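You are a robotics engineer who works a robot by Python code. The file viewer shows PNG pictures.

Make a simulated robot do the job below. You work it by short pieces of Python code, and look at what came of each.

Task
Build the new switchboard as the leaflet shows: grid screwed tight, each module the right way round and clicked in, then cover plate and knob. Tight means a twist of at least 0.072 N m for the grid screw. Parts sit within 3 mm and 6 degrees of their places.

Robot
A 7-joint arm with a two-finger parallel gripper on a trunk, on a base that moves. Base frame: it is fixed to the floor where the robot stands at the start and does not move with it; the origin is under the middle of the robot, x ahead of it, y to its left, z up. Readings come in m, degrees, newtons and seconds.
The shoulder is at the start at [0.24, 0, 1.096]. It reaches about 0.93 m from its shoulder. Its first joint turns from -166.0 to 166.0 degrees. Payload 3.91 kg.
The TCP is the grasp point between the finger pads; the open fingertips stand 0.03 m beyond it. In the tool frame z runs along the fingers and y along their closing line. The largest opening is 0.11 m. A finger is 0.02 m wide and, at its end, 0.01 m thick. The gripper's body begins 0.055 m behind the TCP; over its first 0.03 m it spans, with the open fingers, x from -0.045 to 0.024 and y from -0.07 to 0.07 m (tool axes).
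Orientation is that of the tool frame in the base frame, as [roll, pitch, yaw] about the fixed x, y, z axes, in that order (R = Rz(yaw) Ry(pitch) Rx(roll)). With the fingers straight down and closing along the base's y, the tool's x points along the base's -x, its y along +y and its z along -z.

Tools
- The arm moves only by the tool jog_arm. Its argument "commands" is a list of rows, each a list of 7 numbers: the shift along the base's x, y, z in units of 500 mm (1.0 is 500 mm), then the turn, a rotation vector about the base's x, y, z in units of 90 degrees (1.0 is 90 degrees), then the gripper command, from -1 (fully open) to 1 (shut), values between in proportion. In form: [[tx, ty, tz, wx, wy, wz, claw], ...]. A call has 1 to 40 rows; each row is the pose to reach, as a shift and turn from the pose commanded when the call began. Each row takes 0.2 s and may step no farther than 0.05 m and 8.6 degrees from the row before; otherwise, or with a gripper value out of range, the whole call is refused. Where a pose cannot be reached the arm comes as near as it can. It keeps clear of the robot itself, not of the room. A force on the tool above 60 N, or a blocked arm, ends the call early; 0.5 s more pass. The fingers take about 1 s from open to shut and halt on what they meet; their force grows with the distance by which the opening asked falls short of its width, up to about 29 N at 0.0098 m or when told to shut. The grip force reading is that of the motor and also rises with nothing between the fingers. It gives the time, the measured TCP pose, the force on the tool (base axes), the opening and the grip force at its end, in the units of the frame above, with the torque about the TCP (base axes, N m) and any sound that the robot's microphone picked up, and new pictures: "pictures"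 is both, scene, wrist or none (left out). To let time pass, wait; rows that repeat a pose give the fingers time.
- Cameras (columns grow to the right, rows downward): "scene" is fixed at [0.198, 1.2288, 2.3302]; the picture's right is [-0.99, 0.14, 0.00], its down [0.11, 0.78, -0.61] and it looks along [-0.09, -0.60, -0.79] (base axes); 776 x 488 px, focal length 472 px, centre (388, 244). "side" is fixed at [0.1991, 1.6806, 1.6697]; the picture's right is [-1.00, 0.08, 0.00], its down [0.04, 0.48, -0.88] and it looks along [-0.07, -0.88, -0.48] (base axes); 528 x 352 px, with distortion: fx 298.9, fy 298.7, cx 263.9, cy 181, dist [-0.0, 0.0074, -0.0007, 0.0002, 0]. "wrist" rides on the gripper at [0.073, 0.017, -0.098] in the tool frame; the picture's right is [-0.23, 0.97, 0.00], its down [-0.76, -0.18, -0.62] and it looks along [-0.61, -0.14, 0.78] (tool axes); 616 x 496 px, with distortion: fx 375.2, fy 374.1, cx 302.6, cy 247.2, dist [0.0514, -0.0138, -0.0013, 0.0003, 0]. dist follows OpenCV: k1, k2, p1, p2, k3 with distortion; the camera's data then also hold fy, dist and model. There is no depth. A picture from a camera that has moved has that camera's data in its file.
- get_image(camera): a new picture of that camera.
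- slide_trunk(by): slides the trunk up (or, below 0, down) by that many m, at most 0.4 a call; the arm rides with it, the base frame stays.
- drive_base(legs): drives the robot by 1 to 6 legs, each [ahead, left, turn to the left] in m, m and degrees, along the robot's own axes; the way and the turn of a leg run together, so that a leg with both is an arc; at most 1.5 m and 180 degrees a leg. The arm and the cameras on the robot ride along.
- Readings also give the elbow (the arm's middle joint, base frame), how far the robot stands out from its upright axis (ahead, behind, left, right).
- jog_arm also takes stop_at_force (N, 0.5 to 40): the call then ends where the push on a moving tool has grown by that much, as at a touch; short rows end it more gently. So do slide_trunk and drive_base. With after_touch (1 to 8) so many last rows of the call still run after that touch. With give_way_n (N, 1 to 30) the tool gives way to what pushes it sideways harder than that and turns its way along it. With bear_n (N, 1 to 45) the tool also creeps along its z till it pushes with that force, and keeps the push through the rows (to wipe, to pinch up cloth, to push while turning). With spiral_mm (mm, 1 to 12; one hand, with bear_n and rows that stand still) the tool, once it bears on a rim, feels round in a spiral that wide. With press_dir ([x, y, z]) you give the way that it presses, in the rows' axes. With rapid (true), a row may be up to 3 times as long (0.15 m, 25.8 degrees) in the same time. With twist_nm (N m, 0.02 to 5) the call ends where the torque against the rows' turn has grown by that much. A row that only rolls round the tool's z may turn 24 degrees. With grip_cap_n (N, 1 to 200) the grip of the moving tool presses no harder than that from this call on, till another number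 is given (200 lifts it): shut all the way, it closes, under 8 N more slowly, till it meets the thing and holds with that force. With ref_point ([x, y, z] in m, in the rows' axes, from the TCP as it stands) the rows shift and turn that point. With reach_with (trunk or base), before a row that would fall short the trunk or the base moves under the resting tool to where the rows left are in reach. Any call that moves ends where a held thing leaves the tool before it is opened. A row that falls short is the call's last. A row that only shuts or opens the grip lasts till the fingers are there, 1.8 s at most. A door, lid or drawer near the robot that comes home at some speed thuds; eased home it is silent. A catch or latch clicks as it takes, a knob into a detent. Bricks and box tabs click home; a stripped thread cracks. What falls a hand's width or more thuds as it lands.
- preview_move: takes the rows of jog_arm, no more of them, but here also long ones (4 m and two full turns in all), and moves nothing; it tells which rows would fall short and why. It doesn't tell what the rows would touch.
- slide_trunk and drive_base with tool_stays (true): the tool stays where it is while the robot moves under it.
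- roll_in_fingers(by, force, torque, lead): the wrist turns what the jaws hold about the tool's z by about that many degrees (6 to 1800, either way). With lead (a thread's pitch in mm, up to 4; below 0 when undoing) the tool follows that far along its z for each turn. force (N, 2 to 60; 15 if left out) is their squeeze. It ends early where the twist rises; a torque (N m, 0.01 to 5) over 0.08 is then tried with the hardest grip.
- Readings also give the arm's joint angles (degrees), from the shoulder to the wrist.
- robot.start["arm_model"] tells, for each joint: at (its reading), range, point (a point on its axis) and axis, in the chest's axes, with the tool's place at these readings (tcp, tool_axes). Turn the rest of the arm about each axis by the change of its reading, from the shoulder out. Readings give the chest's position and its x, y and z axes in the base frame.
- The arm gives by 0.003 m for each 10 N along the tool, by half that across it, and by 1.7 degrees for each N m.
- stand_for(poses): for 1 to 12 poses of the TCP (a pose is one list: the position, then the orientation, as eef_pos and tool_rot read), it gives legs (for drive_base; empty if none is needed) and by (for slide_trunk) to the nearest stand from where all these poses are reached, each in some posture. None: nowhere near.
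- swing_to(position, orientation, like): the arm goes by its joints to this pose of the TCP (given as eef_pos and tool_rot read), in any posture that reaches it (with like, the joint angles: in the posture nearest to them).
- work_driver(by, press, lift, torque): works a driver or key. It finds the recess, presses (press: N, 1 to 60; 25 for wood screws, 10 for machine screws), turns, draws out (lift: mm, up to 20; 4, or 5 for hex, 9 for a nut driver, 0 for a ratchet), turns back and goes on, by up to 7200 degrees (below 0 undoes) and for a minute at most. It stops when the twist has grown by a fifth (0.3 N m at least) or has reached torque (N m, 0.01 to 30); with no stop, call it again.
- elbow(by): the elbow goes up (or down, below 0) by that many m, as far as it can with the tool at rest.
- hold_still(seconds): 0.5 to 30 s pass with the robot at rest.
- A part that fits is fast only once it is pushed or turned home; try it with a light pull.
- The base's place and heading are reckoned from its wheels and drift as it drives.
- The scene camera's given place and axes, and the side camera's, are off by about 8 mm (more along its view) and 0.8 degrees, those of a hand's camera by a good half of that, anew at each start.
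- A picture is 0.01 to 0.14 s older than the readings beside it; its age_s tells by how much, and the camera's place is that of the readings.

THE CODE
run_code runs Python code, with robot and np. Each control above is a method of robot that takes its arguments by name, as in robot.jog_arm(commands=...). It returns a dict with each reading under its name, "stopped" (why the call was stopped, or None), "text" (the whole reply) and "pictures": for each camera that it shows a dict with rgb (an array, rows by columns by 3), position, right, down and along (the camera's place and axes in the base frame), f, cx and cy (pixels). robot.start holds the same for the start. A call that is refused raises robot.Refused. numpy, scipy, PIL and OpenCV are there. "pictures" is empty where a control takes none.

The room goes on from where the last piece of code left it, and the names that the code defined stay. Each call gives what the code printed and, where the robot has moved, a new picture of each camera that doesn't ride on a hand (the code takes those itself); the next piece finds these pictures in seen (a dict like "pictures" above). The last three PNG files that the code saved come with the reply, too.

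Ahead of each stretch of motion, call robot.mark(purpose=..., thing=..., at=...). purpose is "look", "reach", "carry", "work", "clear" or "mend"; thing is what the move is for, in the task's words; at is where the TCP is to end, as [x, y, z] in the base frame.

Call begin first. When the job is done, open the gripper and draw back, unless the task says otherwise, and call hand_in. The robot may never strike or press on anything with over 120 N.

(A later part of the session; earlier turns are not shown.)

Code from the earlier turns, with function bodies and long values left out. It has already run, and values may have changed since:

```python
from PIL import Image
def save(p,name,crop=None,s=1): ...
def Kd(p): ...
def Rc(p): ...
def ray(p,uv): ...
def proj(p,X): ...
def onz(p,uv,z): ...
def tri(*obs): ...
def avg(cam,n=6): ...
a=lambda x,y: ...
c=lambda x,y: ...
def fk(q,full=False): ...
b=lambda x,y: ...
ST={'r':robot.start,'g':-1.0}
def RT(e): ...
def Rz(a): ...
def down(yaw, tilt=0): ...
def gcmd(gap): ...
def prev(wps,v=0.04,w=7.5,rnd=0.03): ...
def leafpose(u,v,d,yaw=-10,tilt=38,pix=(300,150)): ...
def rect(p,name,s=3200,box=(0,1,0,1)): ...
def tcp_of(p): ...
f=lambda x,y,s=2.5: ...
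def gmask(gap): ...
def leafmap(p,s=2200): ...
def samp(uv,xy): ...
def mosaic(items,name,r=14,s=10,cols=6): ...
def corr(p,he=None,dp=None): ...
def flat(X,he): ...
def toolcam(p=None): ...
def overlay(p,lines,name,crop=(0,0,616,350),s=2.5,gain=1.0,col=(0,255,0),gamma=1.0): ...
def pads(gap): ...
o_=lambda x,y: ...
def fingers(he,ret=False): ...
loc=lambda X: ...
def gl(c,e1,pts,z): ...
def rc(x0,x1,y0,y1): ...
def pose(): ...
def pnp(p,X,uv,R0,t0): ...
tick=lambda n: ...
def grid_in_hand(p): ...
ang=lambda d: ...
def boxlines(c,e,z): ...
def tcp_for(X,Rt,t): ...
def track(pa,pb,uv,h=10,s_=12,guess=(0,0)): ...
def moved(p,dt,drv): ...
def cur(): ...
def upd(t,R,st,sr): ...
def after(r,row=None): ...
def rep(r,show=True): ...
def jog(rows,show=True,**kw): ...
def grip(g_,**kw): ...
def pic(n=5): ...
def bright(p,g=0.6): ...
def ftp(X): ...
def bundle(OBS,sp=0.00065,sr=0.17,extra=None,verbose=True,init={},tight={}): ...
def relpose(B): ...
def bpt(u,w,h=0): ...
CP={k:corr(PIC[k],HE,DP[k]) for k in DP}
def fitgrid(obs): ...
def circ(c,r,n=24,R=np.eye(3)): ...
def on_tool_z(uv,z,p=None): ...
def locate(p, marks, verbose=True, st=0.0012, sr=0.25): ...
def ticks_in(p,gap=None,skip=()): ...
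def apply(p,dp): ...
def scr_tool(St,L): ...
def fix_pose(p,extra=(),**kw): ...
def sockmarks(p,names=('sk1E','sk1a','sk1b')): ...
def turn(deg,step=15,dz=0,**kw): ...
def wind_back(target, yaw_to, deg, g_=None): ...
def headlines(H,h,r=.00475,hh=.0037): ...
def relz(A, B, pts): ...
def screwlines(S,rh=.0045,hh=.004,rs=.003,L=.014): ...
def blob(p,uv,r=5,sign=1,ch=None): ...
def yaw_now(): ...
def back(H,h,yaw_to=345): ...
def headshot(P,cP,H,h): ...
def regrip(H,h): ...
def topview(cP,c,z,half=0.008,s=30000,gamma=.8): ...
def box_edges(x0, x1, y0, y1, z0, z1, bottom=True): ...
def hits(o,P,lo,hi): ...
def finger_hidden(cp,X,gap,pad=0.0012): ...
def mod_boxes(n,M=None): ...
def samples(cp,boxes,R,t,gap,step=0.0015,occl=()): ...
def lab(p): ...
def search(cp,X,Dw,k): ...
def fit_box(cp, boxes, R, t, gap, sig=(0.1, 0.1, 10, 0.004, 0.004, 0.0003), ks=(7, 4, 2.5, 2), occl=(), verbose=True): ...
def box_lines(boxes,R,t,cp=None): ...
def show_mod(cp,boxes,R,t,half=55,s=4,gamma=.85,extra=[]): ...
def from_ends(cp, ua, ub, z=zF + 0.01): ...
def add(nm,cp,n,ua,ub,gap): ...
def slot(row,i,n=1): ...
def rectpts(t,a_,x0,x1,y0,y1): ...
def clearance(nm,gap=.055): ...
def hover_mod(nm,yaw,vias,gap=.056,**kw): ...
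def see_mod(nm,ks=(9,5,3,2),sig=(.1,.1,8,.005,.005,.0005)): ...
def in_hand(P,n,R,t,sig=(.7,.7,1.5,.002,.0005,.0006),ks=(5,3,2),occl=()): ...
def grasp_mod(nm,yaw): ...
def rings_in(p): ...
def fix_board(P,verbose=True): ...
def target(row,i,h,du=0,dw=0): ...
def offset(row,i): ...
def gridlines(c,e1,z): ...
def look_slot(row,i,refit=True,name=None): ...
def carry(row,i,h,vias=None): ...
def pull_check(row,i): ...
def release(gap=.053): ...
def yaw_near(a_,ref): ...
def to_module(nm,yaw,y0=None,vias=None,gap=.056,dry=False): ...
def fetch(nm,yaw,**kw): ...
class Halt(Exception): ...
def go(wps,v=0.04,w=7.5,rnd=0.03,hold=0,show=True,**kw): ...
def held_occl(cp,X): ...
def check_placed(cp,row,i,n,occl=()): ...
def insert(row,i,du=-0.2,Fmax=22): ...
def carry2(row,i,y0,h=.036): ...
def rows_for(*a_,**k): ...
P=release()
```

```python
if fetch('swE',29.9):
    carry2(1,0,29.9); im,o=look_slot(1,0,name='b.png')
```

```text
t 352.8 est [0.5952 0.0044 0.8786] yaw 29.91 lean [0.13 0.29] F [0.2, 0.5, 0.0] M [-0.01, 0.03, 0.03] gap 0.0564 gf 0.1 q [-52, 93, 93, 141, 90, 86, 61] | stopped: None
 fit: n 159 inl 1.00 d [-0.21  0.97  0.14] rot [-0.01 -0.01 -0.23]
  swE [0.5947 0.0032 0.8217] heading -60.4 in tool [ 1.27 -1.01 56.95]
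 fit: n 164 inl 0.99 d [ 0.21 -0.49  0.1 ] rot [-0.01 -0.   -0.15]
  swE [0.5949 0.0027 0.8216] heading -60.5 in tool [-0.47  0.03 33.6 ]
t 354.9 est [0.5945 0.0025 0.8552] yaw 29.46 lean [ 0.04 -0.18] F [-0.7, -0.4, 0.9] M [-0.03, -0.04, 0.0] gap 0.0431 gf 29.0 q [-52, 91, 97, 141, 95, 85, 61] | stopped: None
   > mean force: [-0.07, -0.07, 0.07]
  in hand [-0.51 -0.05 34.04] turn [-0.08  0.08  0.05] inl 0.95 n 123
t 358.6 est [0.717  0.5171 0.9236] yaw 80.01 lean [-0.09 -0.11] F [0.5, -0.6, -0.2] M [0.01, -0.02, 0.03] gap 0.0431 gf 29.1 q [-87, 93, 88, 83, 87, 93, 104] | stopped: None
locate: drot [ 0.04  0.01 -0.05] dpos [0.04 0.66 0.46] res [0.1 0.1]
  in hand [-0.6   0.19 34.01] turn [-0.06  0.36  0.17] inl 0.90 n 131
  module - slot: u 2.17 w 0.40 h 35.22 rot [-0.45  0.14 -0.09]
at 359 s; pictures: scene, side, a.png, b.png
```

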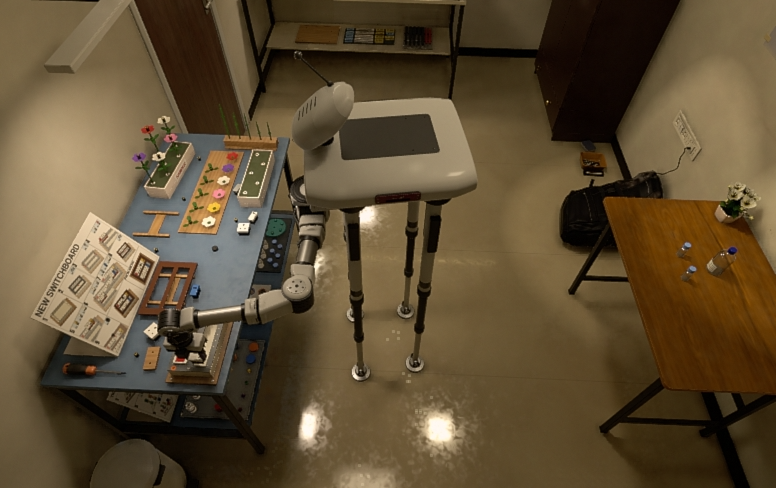

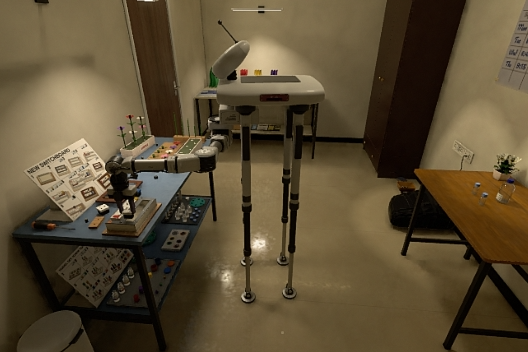

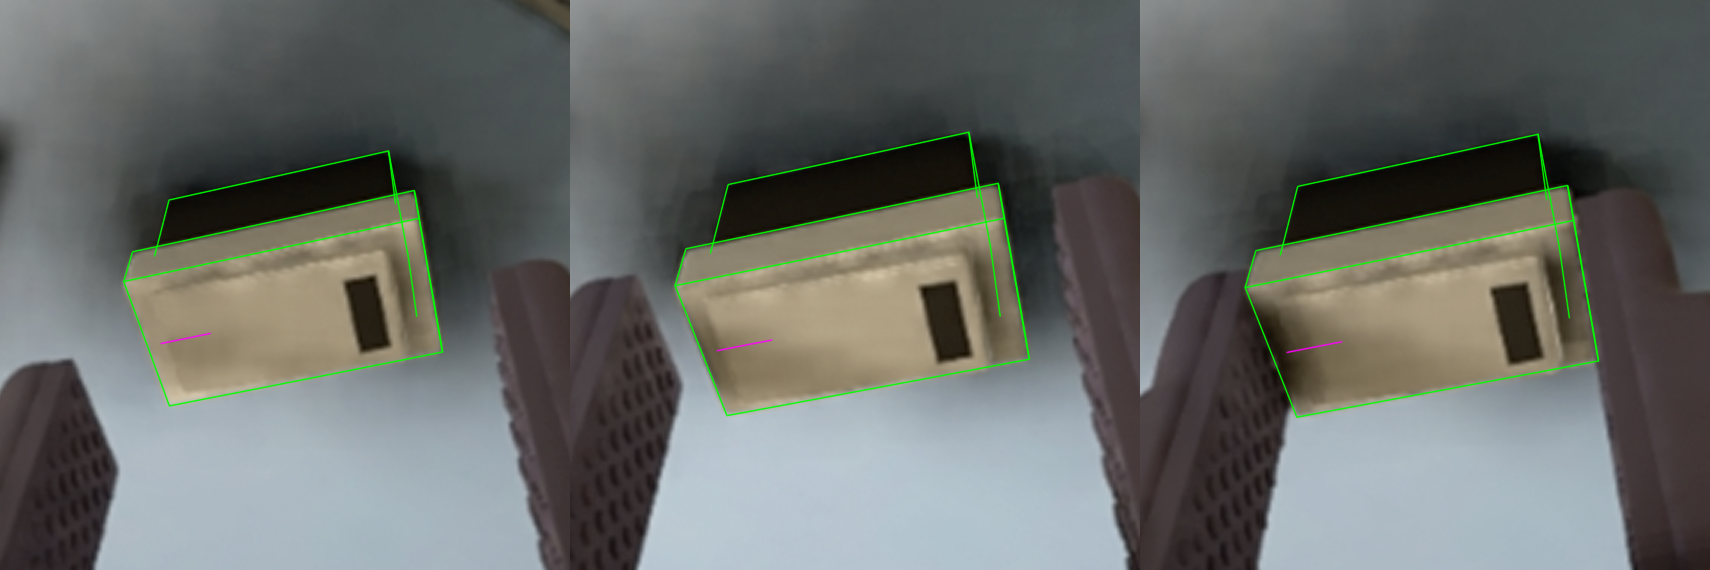

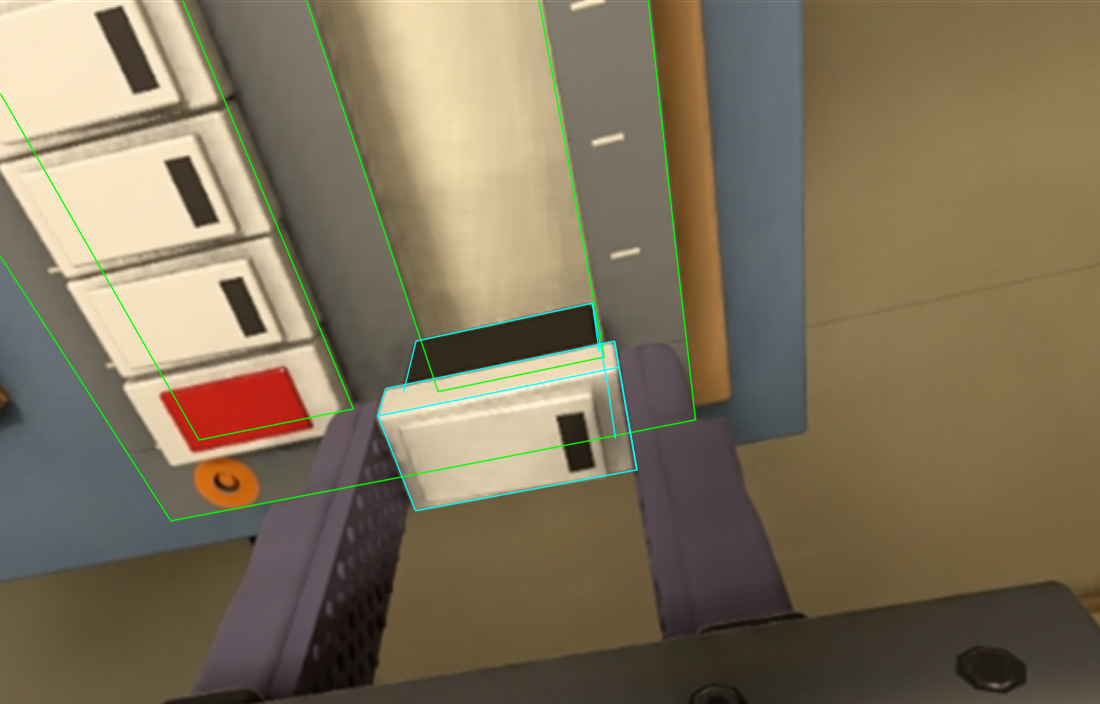

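```python
insert(1,0,du=0); P=release(.051)
check_placed(fix_board(P,False),1,0,1)
```

```text
module - slot: u 2.17 w 0.40 h 35.22 rot [-0.45  0.14 -0.09]
t 360.0 est [0.7168 0.5131 0.9041] yaw 79.99 lean [-0.03  0.38] F [0.3, 0.6, 0.0] M [0.02, 0.0, 0.0] gap 0.0431 gf 29.0 q [-87, 92, 89, 84, 89, 91, 103] | stopped: None
locate: drot [ 0.01  0.02 -0.02] dpos [-0.3   0.25  0.18] res [0. 0. 0.]
  module - slot: u -2.04 w 0.11 h 15.47 rot [ 0.01  0.18 -0.08]
t 362.2 est [0.7185 0.5142 0.889 ] yaw 79.97 lean [0.47 0.04] F [-0.4, -1.5, 13.4] M [-0.17, 0.09, 0.0] gap 0.0431 gf 29.1 q [-87, 90, 90, 84, 90, 89, 103] | stopped: None
   > heard: snap
locate: drot [0.01 0.03 0.  ] dpos [-1.16  0.63  0.03] res [0.1 0.1]
  module - slot: u -0.58 w -0.73 h 0.20 rot [-0.22 -0.36 -0.08]
t 362.9 est [0.7186 0.5142 0.889 ] yaw 79.97 lean [0.38 0.06] F [2.4, -0.9, -6.2] M [-0.09, -0.05, 0.02] gap 0.0431 gf 29.2 q [-87, 91, 90, 84, 90, 90, 103] | stopped: None
locate: drot [0.02 0.03 0.03] dpos [-1.21  0.61  0.05] res [0.1 0.1]
  module - slot: u -0.60 w -0.70 h 0.21 rot [-0.23 -0.27 -0.06]
  placed (1, 0) u -0.61 w -0.84 h 0.55 [-0.36 -0.22  0.09] inl 0.77 n 127
at 365 s; pictures: scene, side, c.png
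```

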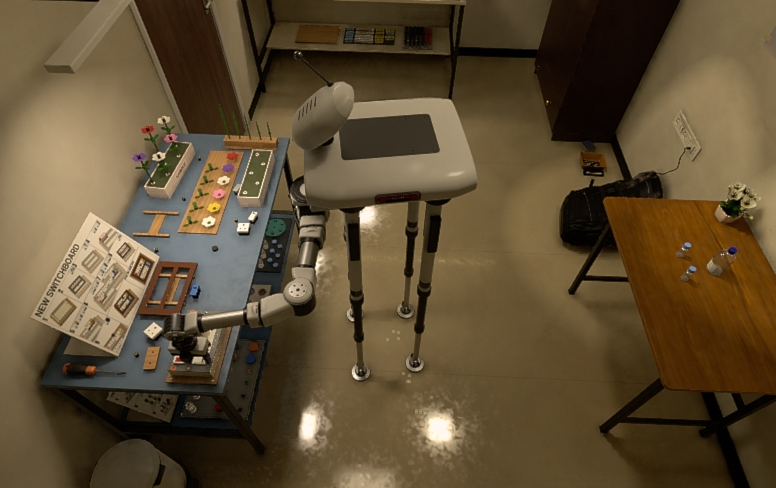

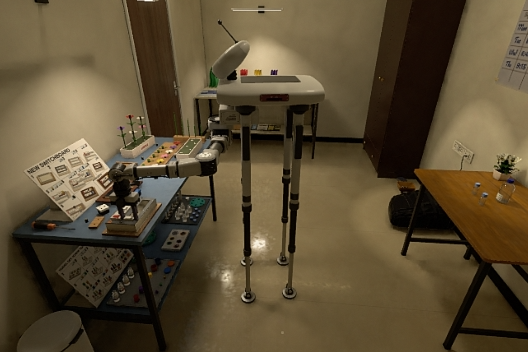

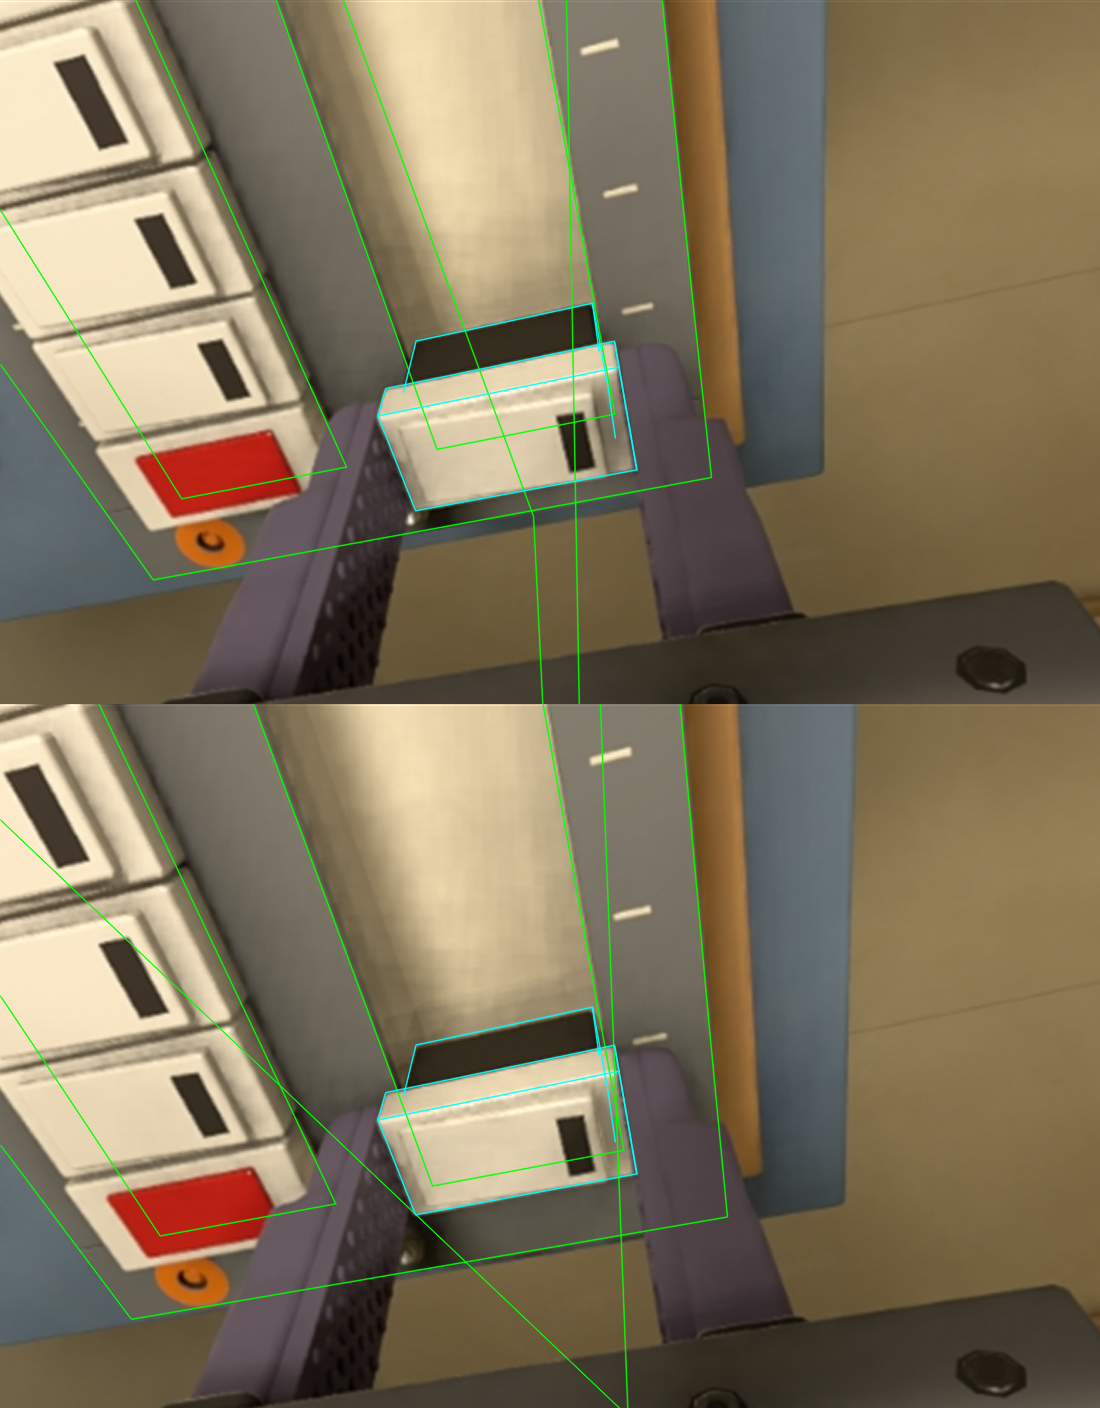

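```python
print(clearance('sk2',.056))
if fetch('sk2',-6.8):
    carry2(1,1,-6.8); im,o=look_slot(1,1,name='b.png')
```

```text
{'swF': np.float64(4.2)}
t 368.4 est [ 0.6119 -0.0696  0.8764] yaw -7.07 lean [-0.01  0.08] F [0.1, 0.4, 0.2] M [-0.03, -0.01, 0.0] gap 0.0562 gf 0.0 q [-37, 93, 93, 133, 90, 86, 91] | stopped: None
 fit: n 168 inl 0.99 d [ 0.06 -0.19 -0.81] rot [-0.01  0.05 -0.19]
  sk2 [ 0.6147 -0.0696  0.8207] heading -97.0 in tool [-2.79  0.28 55.66]
 fit: n 167 inl 0.98 d [ 1.68 -1.13  0.5 ] rot [-0.02  0.03 -0.02]
  sk2 [ 0.6164 -0.0707  0.822 ] heading -97.0 in tool [ 1.13 -0.37 34.3 ]
t 370.7 est [ 0.616  -0.0702  0.8557] yaw -7.09 lean [ 0.07 -0.01] F [0.3, 0.4, -0.2] M [-0.02, -0.05, 0.0] gap 0.0434 gf 29.4 q [-37, 91, 96, 132, 93, 85, 92] | stopped: None
  in hand [ 0.62  0.01 34.13] turn [0.54 0.38 0.5 ] inl 0.98 n 130
t 374.5 est [0.7129 0.4843 0.9272] yaw 80.45 lean [-0.19  0.  ] F [-0.1, -0.1, -1.3] M [0.02, 0.0, 0.0] gap 0.0434 gf 28.9 q [-88, 94, 88, 90, 86, 92, 98] | stopped: None
locate: drot [-0.03  0.02 -0.19] dpos [-0.4  -0.39 -0.15] res [0.1 0.2 0.3]
  in hand [ 0.66  0.03 34.11] turn [0.34 0.62 0.38] inl 0.96 n 162
  module - slot: u 0.69 w -1.22 h 38.19 rot [-0.69 -0.14  0.  ]
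at 375 s; pictures: scene, side, a.png, b.png
```

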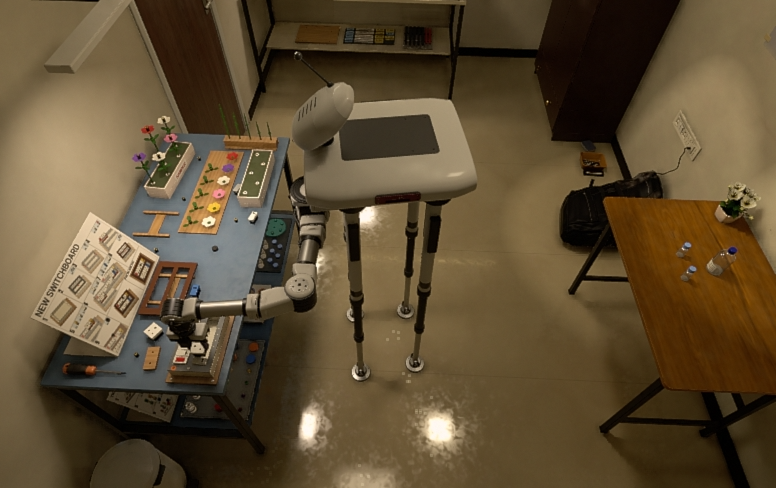

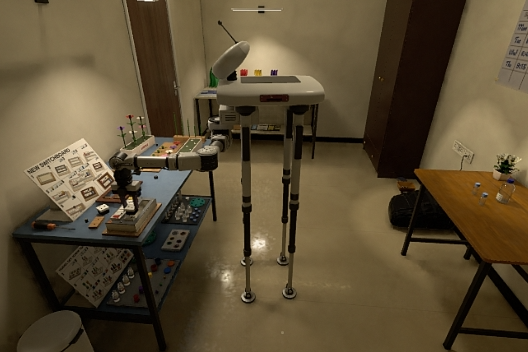

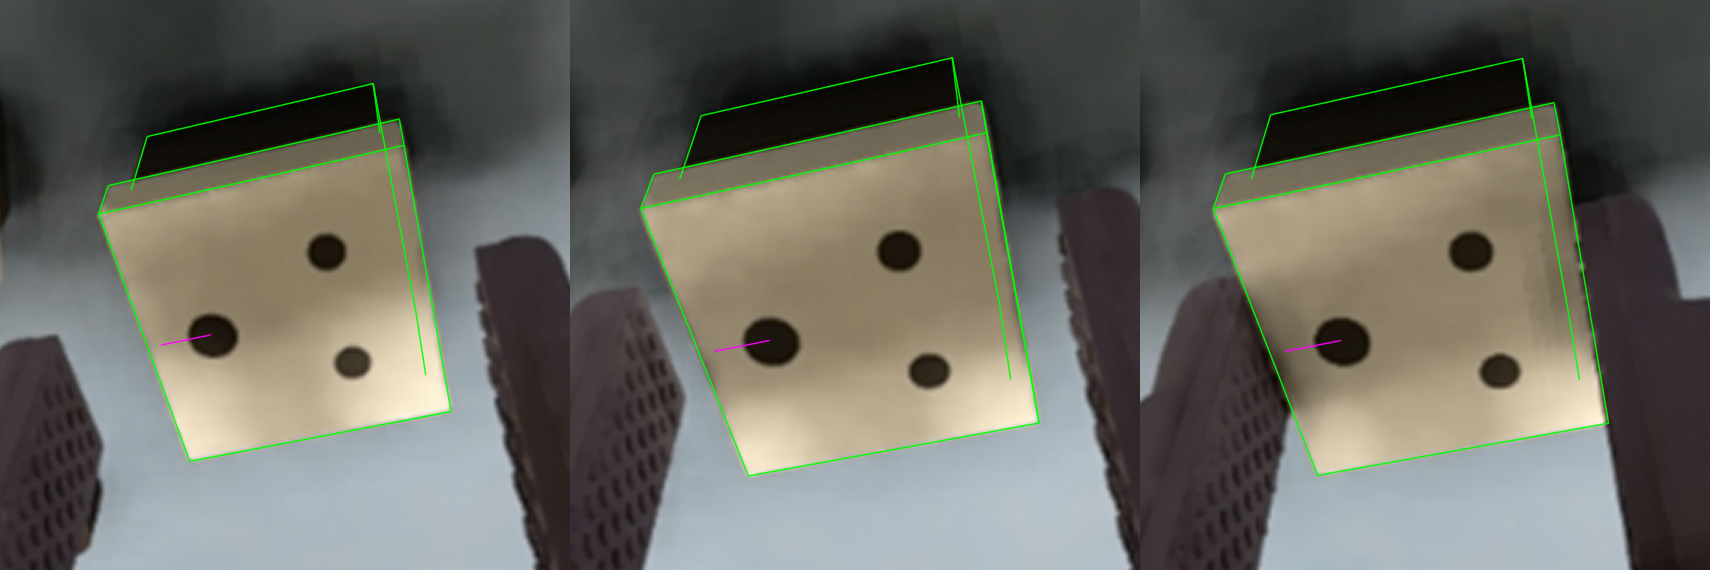

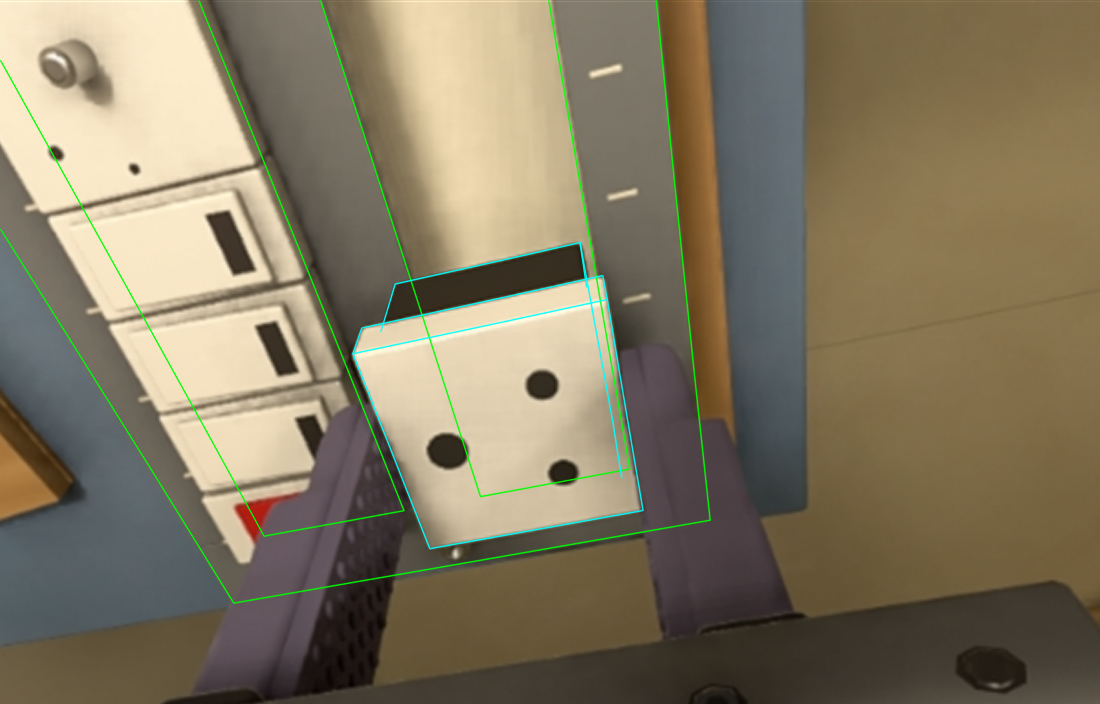

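```python
P11=pic(4);CP['sp1']=fix_board(P11,False)
insert(1,1,du=-0.2); P=release(.051)
check_placed(fix_board(P,False),1,1,2)
```

```text
module - slot: u 0.64 w -1.27 h 38.15 rot [-0.69 -0.15 -0.1 ]
t 376.1 est [0.7113 0.4827 0.9011] yaw 80.32 lean [-0.11  0.48] F [-0.1, -0.7, 0.3] M [-0.01, -0.05, 0.0] gap 0.0434 gf 28.8 q [-89, 92, 89, 91, 89, 91, 98] | stopped: None
locate: drot [ 0.02  0.04 -0.09] dpos [-0.64  0.54  0.78] res [0.1 0.1]
  module - slot: u 0.01 w 0.51 h 12.94 rot [-0.16 -0.11 -0.03]
t 377.9 est [0.7111 0.4828 0.8879] yaw 80.34 lean [ 0.08 -0.02] F [3.2, 1.3, 13.5] M [-0.24, 0.15, -0.03] gap 0.0438 gf 28.7 q [-88, 91, 90, 90, 89, 90, 98] | stopped: None
   > heard: snap
locate: drot [ 0.    0.01 -0.18] dpos [0.23 0.31 0.52] res [0.2 0.3]
  module - slot: u -0.24 w -0.34 h -0.47 rot [-0.62 -0.42 -0.1 ]
t 378.6 est [0.7111 0.4828 0.8879] yaw 80.34 lean [0.1  0.07] F [6.4, 1.2, -6.9] M [-0.2, -0.09, -0.03] gap 0.0432 gf 29.2 q [-89, 91, 90, 91, 89, 90, 98] | stopped: None
locate: drot [ 0.    0.01 -0.16] dpos [0.22 0.35 0.52] res [0.2 0.2]
  module - slot: u -0.19 w -0.33 h -0.53 rot [-0.54 -0.42 -0.08]
  placed (1, 1) u -0.26 w -0.31 h 1.08 [ 0.4  -0.3   0.09] inl 0.96 n 157
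at 380 s; pictures: scene, side, c.png
```

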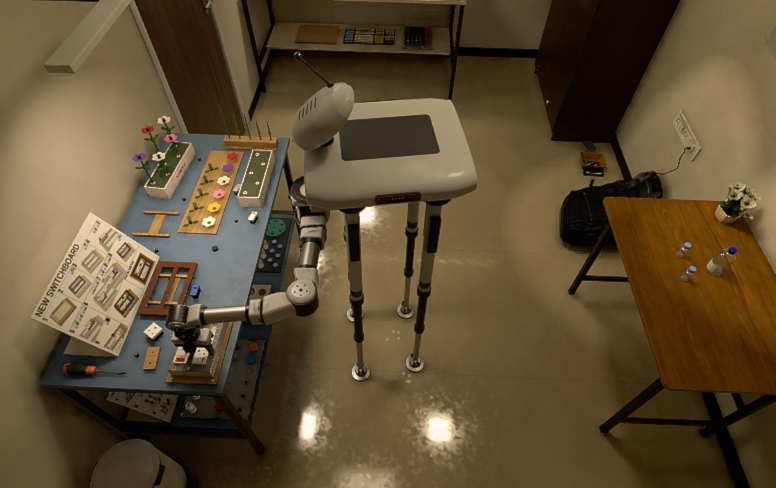

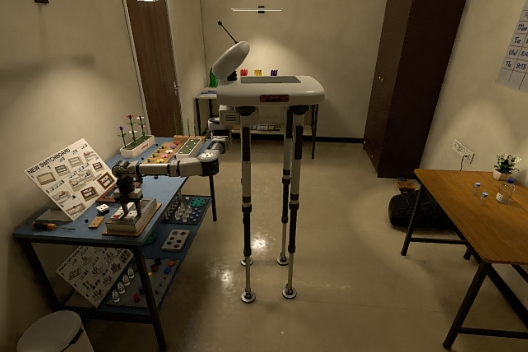

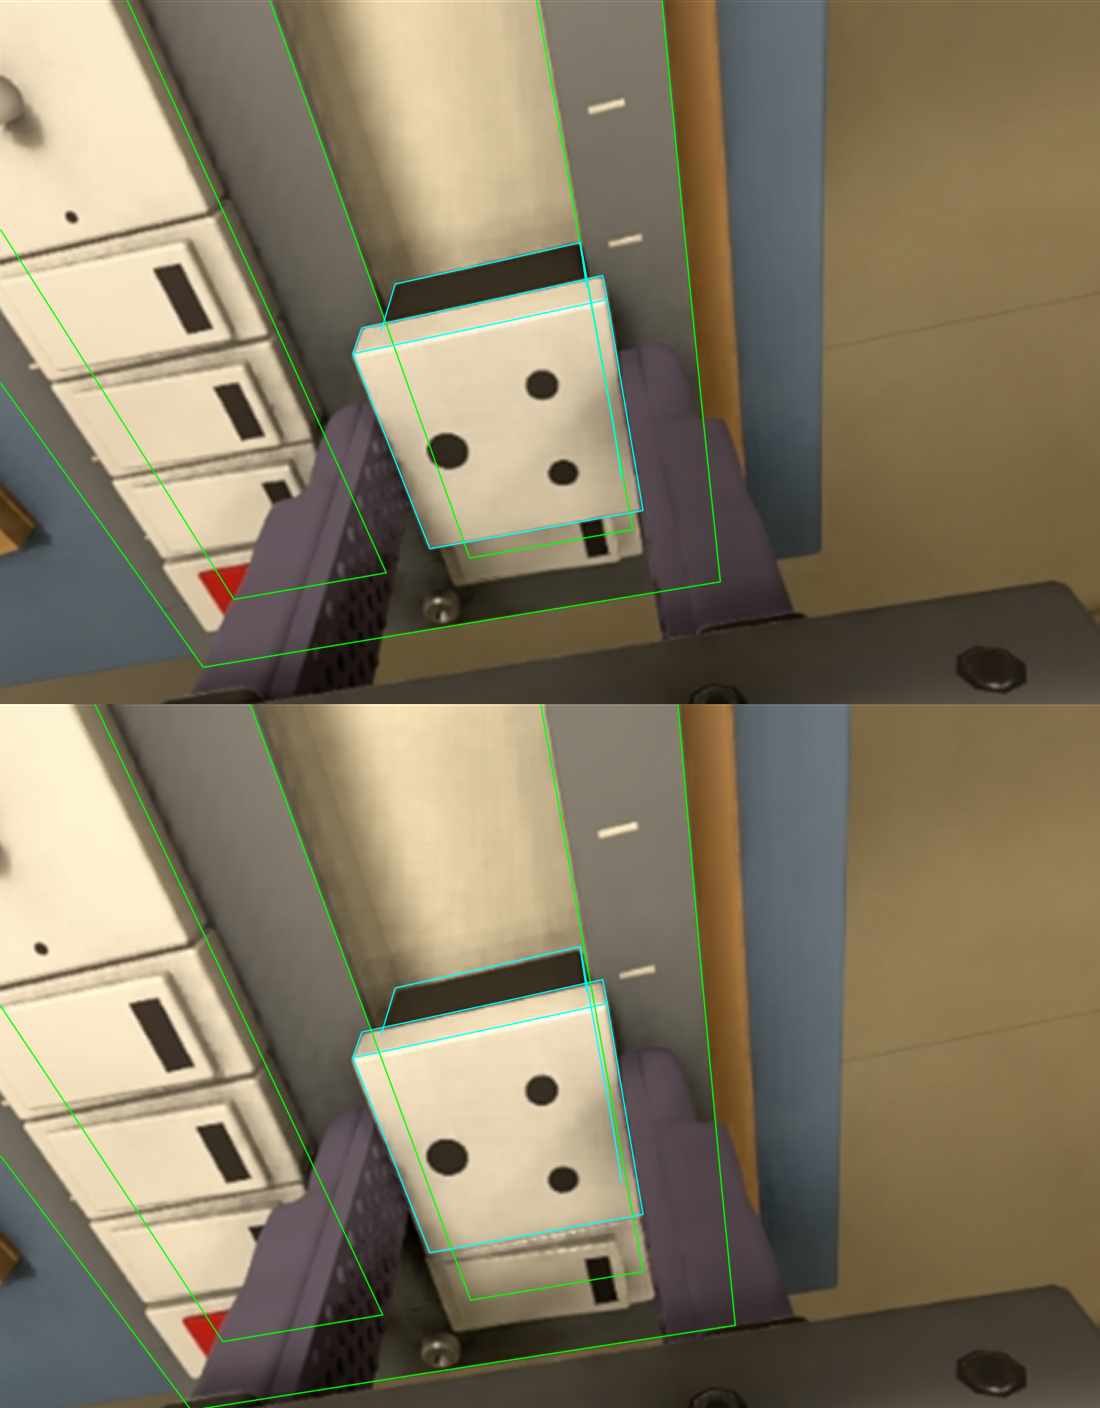

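```python
im,inf=to_module('swF',154.5); ims=[im]
PF=pic(4);cpF=corr(PF);Image.fromarray(PF['rgb'].astype(np.uint8)).resize((1232,992),Image.LANCZOS).save('c.png')
if inf['q']>0.65 and inf['n']>80:
    ims+=grasp_mod('swF',154.5)
Image.fromarray(np.hstack(ims)).save('a.png')
if ST['g']>0.9:
    carry2(1,3,154.5); im,o=look_slot(1,3,name='b.png')
```

```text
t 384.3 est [ 0.5783 -0.1249  0.8807] yaw 154.54 lean [-0.53  0.21] F [0.0, -0.4, 0.4] M [0.0, 0.02, 0.02] gap 0.0563 gf 0.1 q [-26, 103, 97, 132, 84, 76, -79] | stopped: None
 fit: n 170 inl 0.99 d [-0.01  0.96  0.29] rot [-0.01 -0.03  0.89]
  swF [ 0.5798 -0.1266  0.8218] heading 65.4 in tool [ 2.64  0.81 58.81]
 fit: n 172 inl 0.96 d [ 0.37 -0.42  0.04] rot [-0.01 -0.02 -0.15]
  swF [ 0.5802 -0.127   0.8216] heading 65.2 in tool [ 0.25 -0.42 31.9 ]
t 386.5 est [ 0.5797 -0.1272  0.8535] yaw 155.36 lean [ 0.16 -0.11] F [0.1, -0.3, -0.6] M [-0.01, 0.02, -0.01] gap 0.0435 gf 29.1 q [-24, 102, 101, 132, 89, 74, -82] | stopped: None
   > mean force: [-0.05, 0.05, -0.07]
  in hand [ 0.16  0.17 32.24] turn [-0.09  0.06  0.18] inl 0.90 n 144
t 390.4 est [0.7064 0.4493 0.9208] yaw 79.86 lean [0.03 0.08] F [-0.4, 1.0, 0.4] M [-0.03, 0.02, -0.03] gap 0.0435 gf 29.0 q [-89, 92, 86, 97, 87, 94, 93] | stopped: None
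locate: drot [-0.06  0.05 -0.09] dpos [-1.27 -0.96 -0.7 ] res [0.2 0.2]
  in hand [ 0.17  0.21 32.35] turn [-0.2   0.18  0.18] inl 0.89 n 144
  module - slot: u -1.13 w -0.09 h 32.98 rot [-0.17  0.23 -0.29]
at 390 s; pictures: scene, side, c.png, a.png, b.png
```

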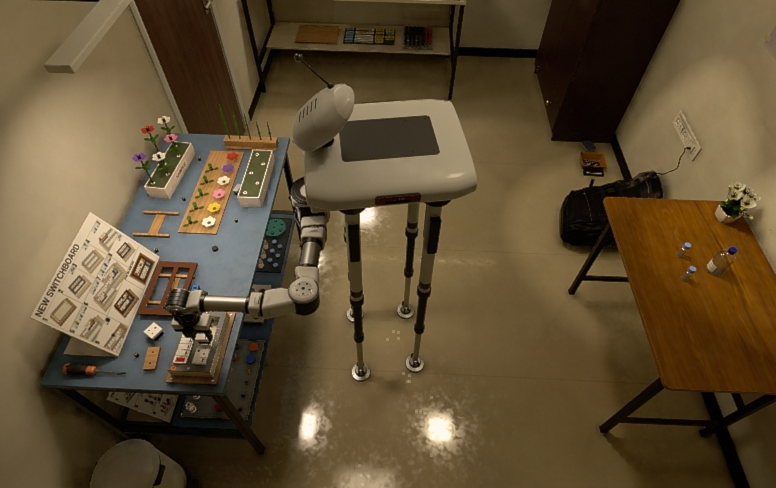

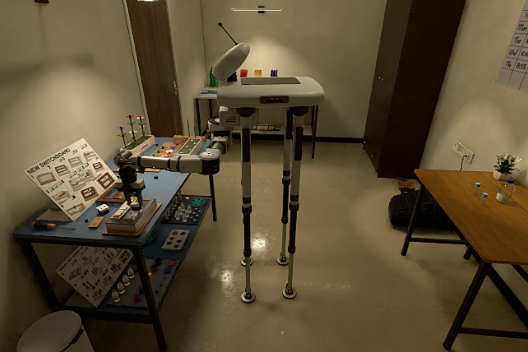

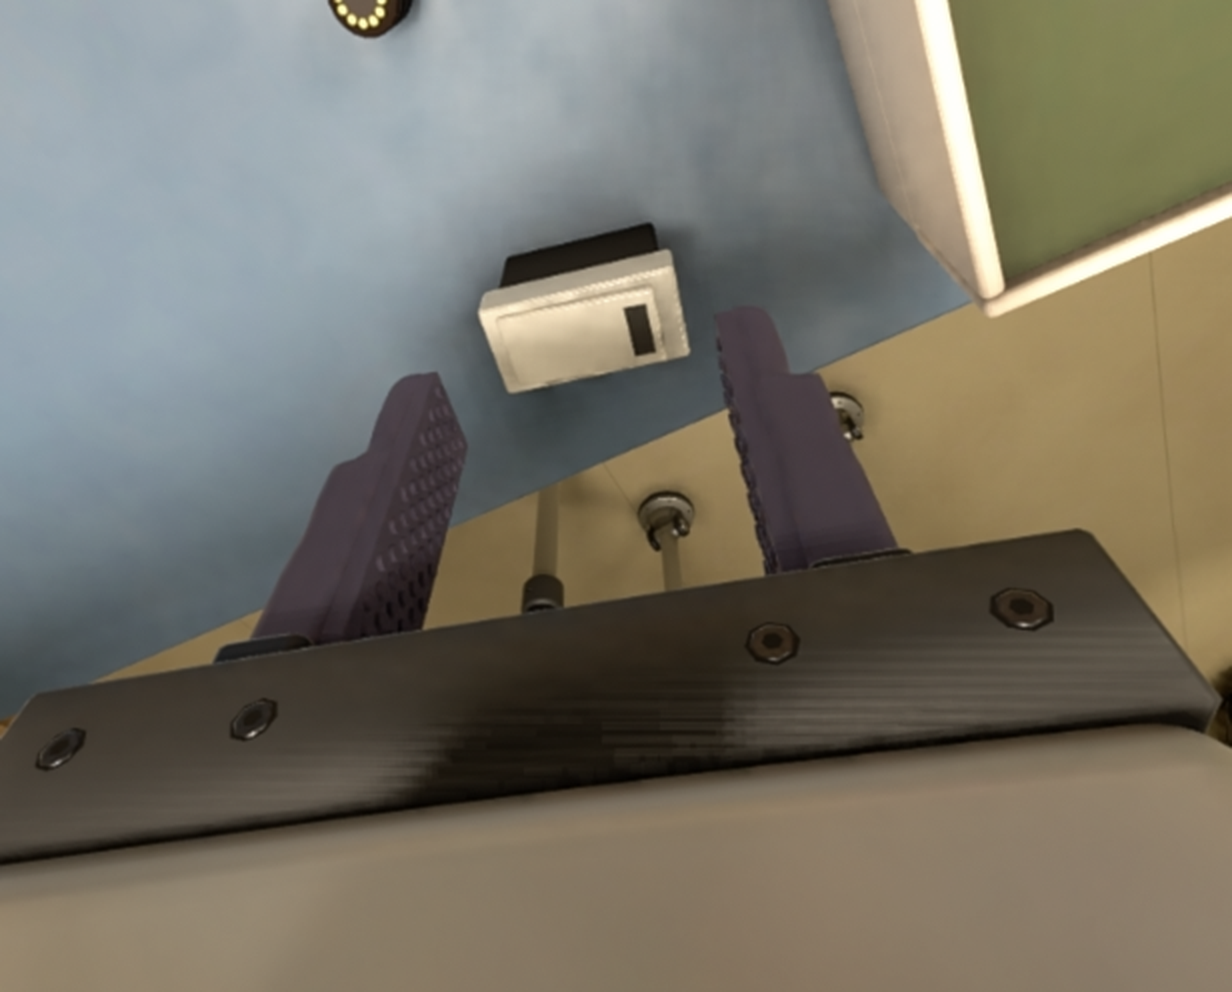

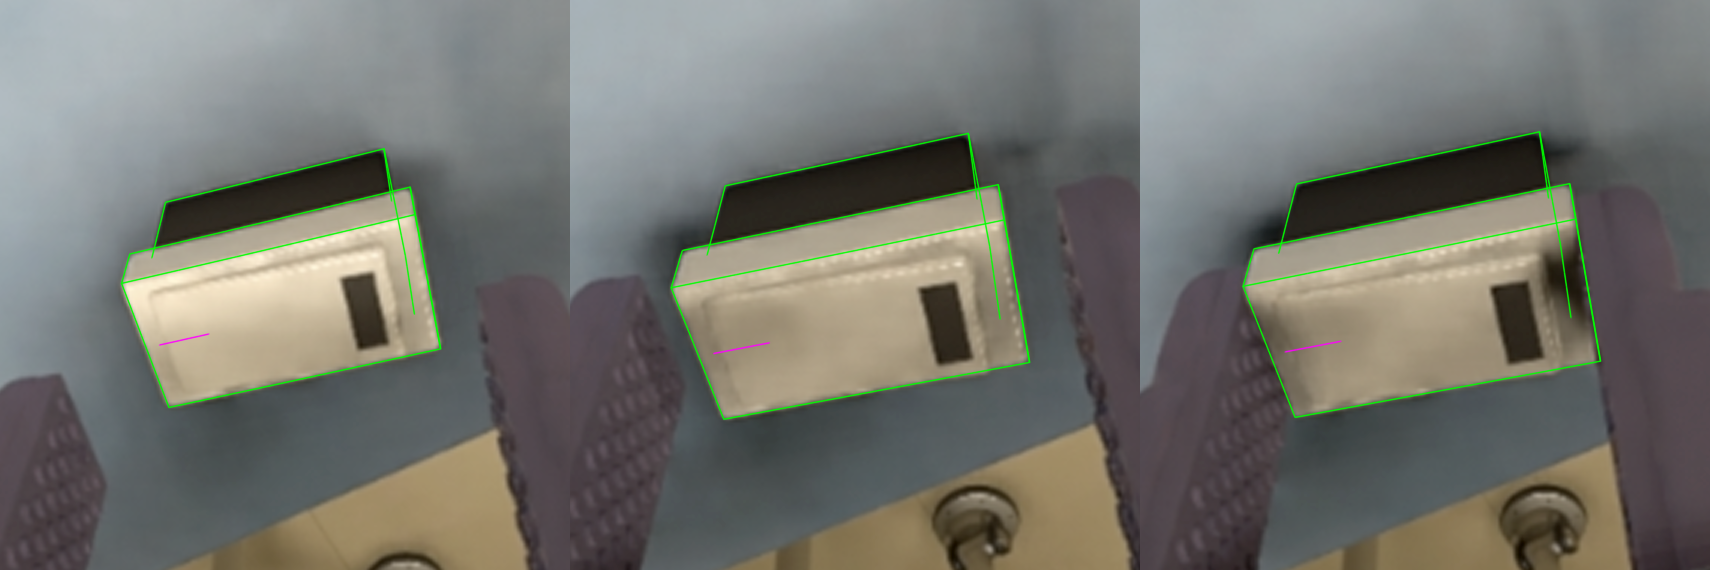

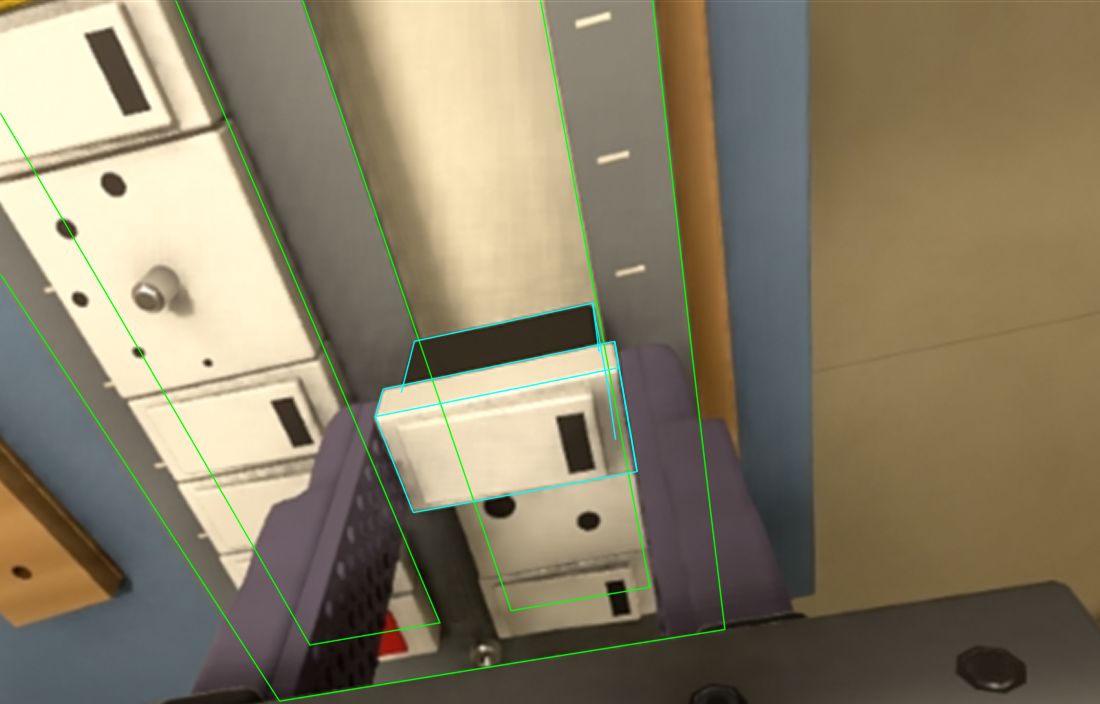

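```python
P13=pic(4);CP['sp2']=fix_board(P13,False)
insert(1,3,du=-0.2); P=release(.051)
check_placed(fix_board(P,False),1,3,1)
im,inf=to_module('sk1',137.6); ims=[im]
PK=pic(4);cpK=corr(PK);CP['K1']=cpK;Image.fromarray(PK['rgb'].astype(np.uint8)).resize((1232,992),Image.LANCZOS).save('b.png')
Image.fromarray(im).save('a.png')
```

```text
module - slot: u -1.10 w -0.10 h 32.74 rot [-0.17  0.22 -0.36]
t 391.9 est [0.7052 0.4482 0.9043] yaw 79.90 lean [-0.   -0.03] F [-1.0, -0.2, -0.3] M [0.0, -0.04, 0.0] gap 0.0435 gf 28.7 q [-90, 91, 87, 97, 88, 93, 93] | stopped: None
locate: drot [0.   0.02 0.05] dpos [-0.32 -0.05  0.21] res [0.  0.  0.1]
  module - slot: u -1.39 w 0.07 h 17.32 rot [-0.21  0.21 -0.12]
t 394.3 est [0.7056 0.4487 0.8889] yaw 79.88 lean [0.47 0.09] F [1.4, -1.7, 12.9] M [-0.01, 0.0, -0.01] gap 0.0435 gf 29.5 q [-90, 90, 88, 97, 90, 91, 93] | stopped: None
   > heard: snap
locate: drot [ 0.01 -0.   -0.01] dpos [-0.11  0.32 -0.28] res [0. 0.]
  module - slot: u -0.33 w -0.67 h 1.51 rot [-0.01 -0.25 -0.19]
t 395.0 est [0.7066 0.4488 0.8889] yaw 79.90 lean [0.07 0.11] F [3.9, 2.3, -8.6] M [0.08, -0.13, -0.03] gap 0.0435 gf 29.6 q [-90, 90, 88, 97, 90, 91, 93] | stopped: None
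locate: drot [ 0.    0.01 -0.02] dpos [-0.77  0.1  -0.47] res [0.1 0.1]
  module - slot: u -0.37 w -0.76 h 1.30 rot [-0.06  0.16 -0.19]
  placed (1, 3) u 0.15 w -0.94 h 0.16 [ 0.11 -0.15 -0.22] inl 0.87 n 127
t 399.1 est [0.904  0.3636 0.8806] yaw 137.98 lean [0.1  0.07] F [0.3, 0.7, -0.5] M [0.01, 0.03, 0.02] gap 0.0561 gf 0.0 q [-55, 91, 92, 62, 88, 89, 35] | stopped: None
 fit: n 198 inl 1.00 d [ 0.77 -0.91  0.3 ] rot [-0.05 -0.08  0.17]
  sk1 [0.9031 0.3627 0.8218] heading -132.2 in tool [-0.14  1.39 58.73]
at 399 s; pictures: scene, side, c.png, b.png, a.png
```

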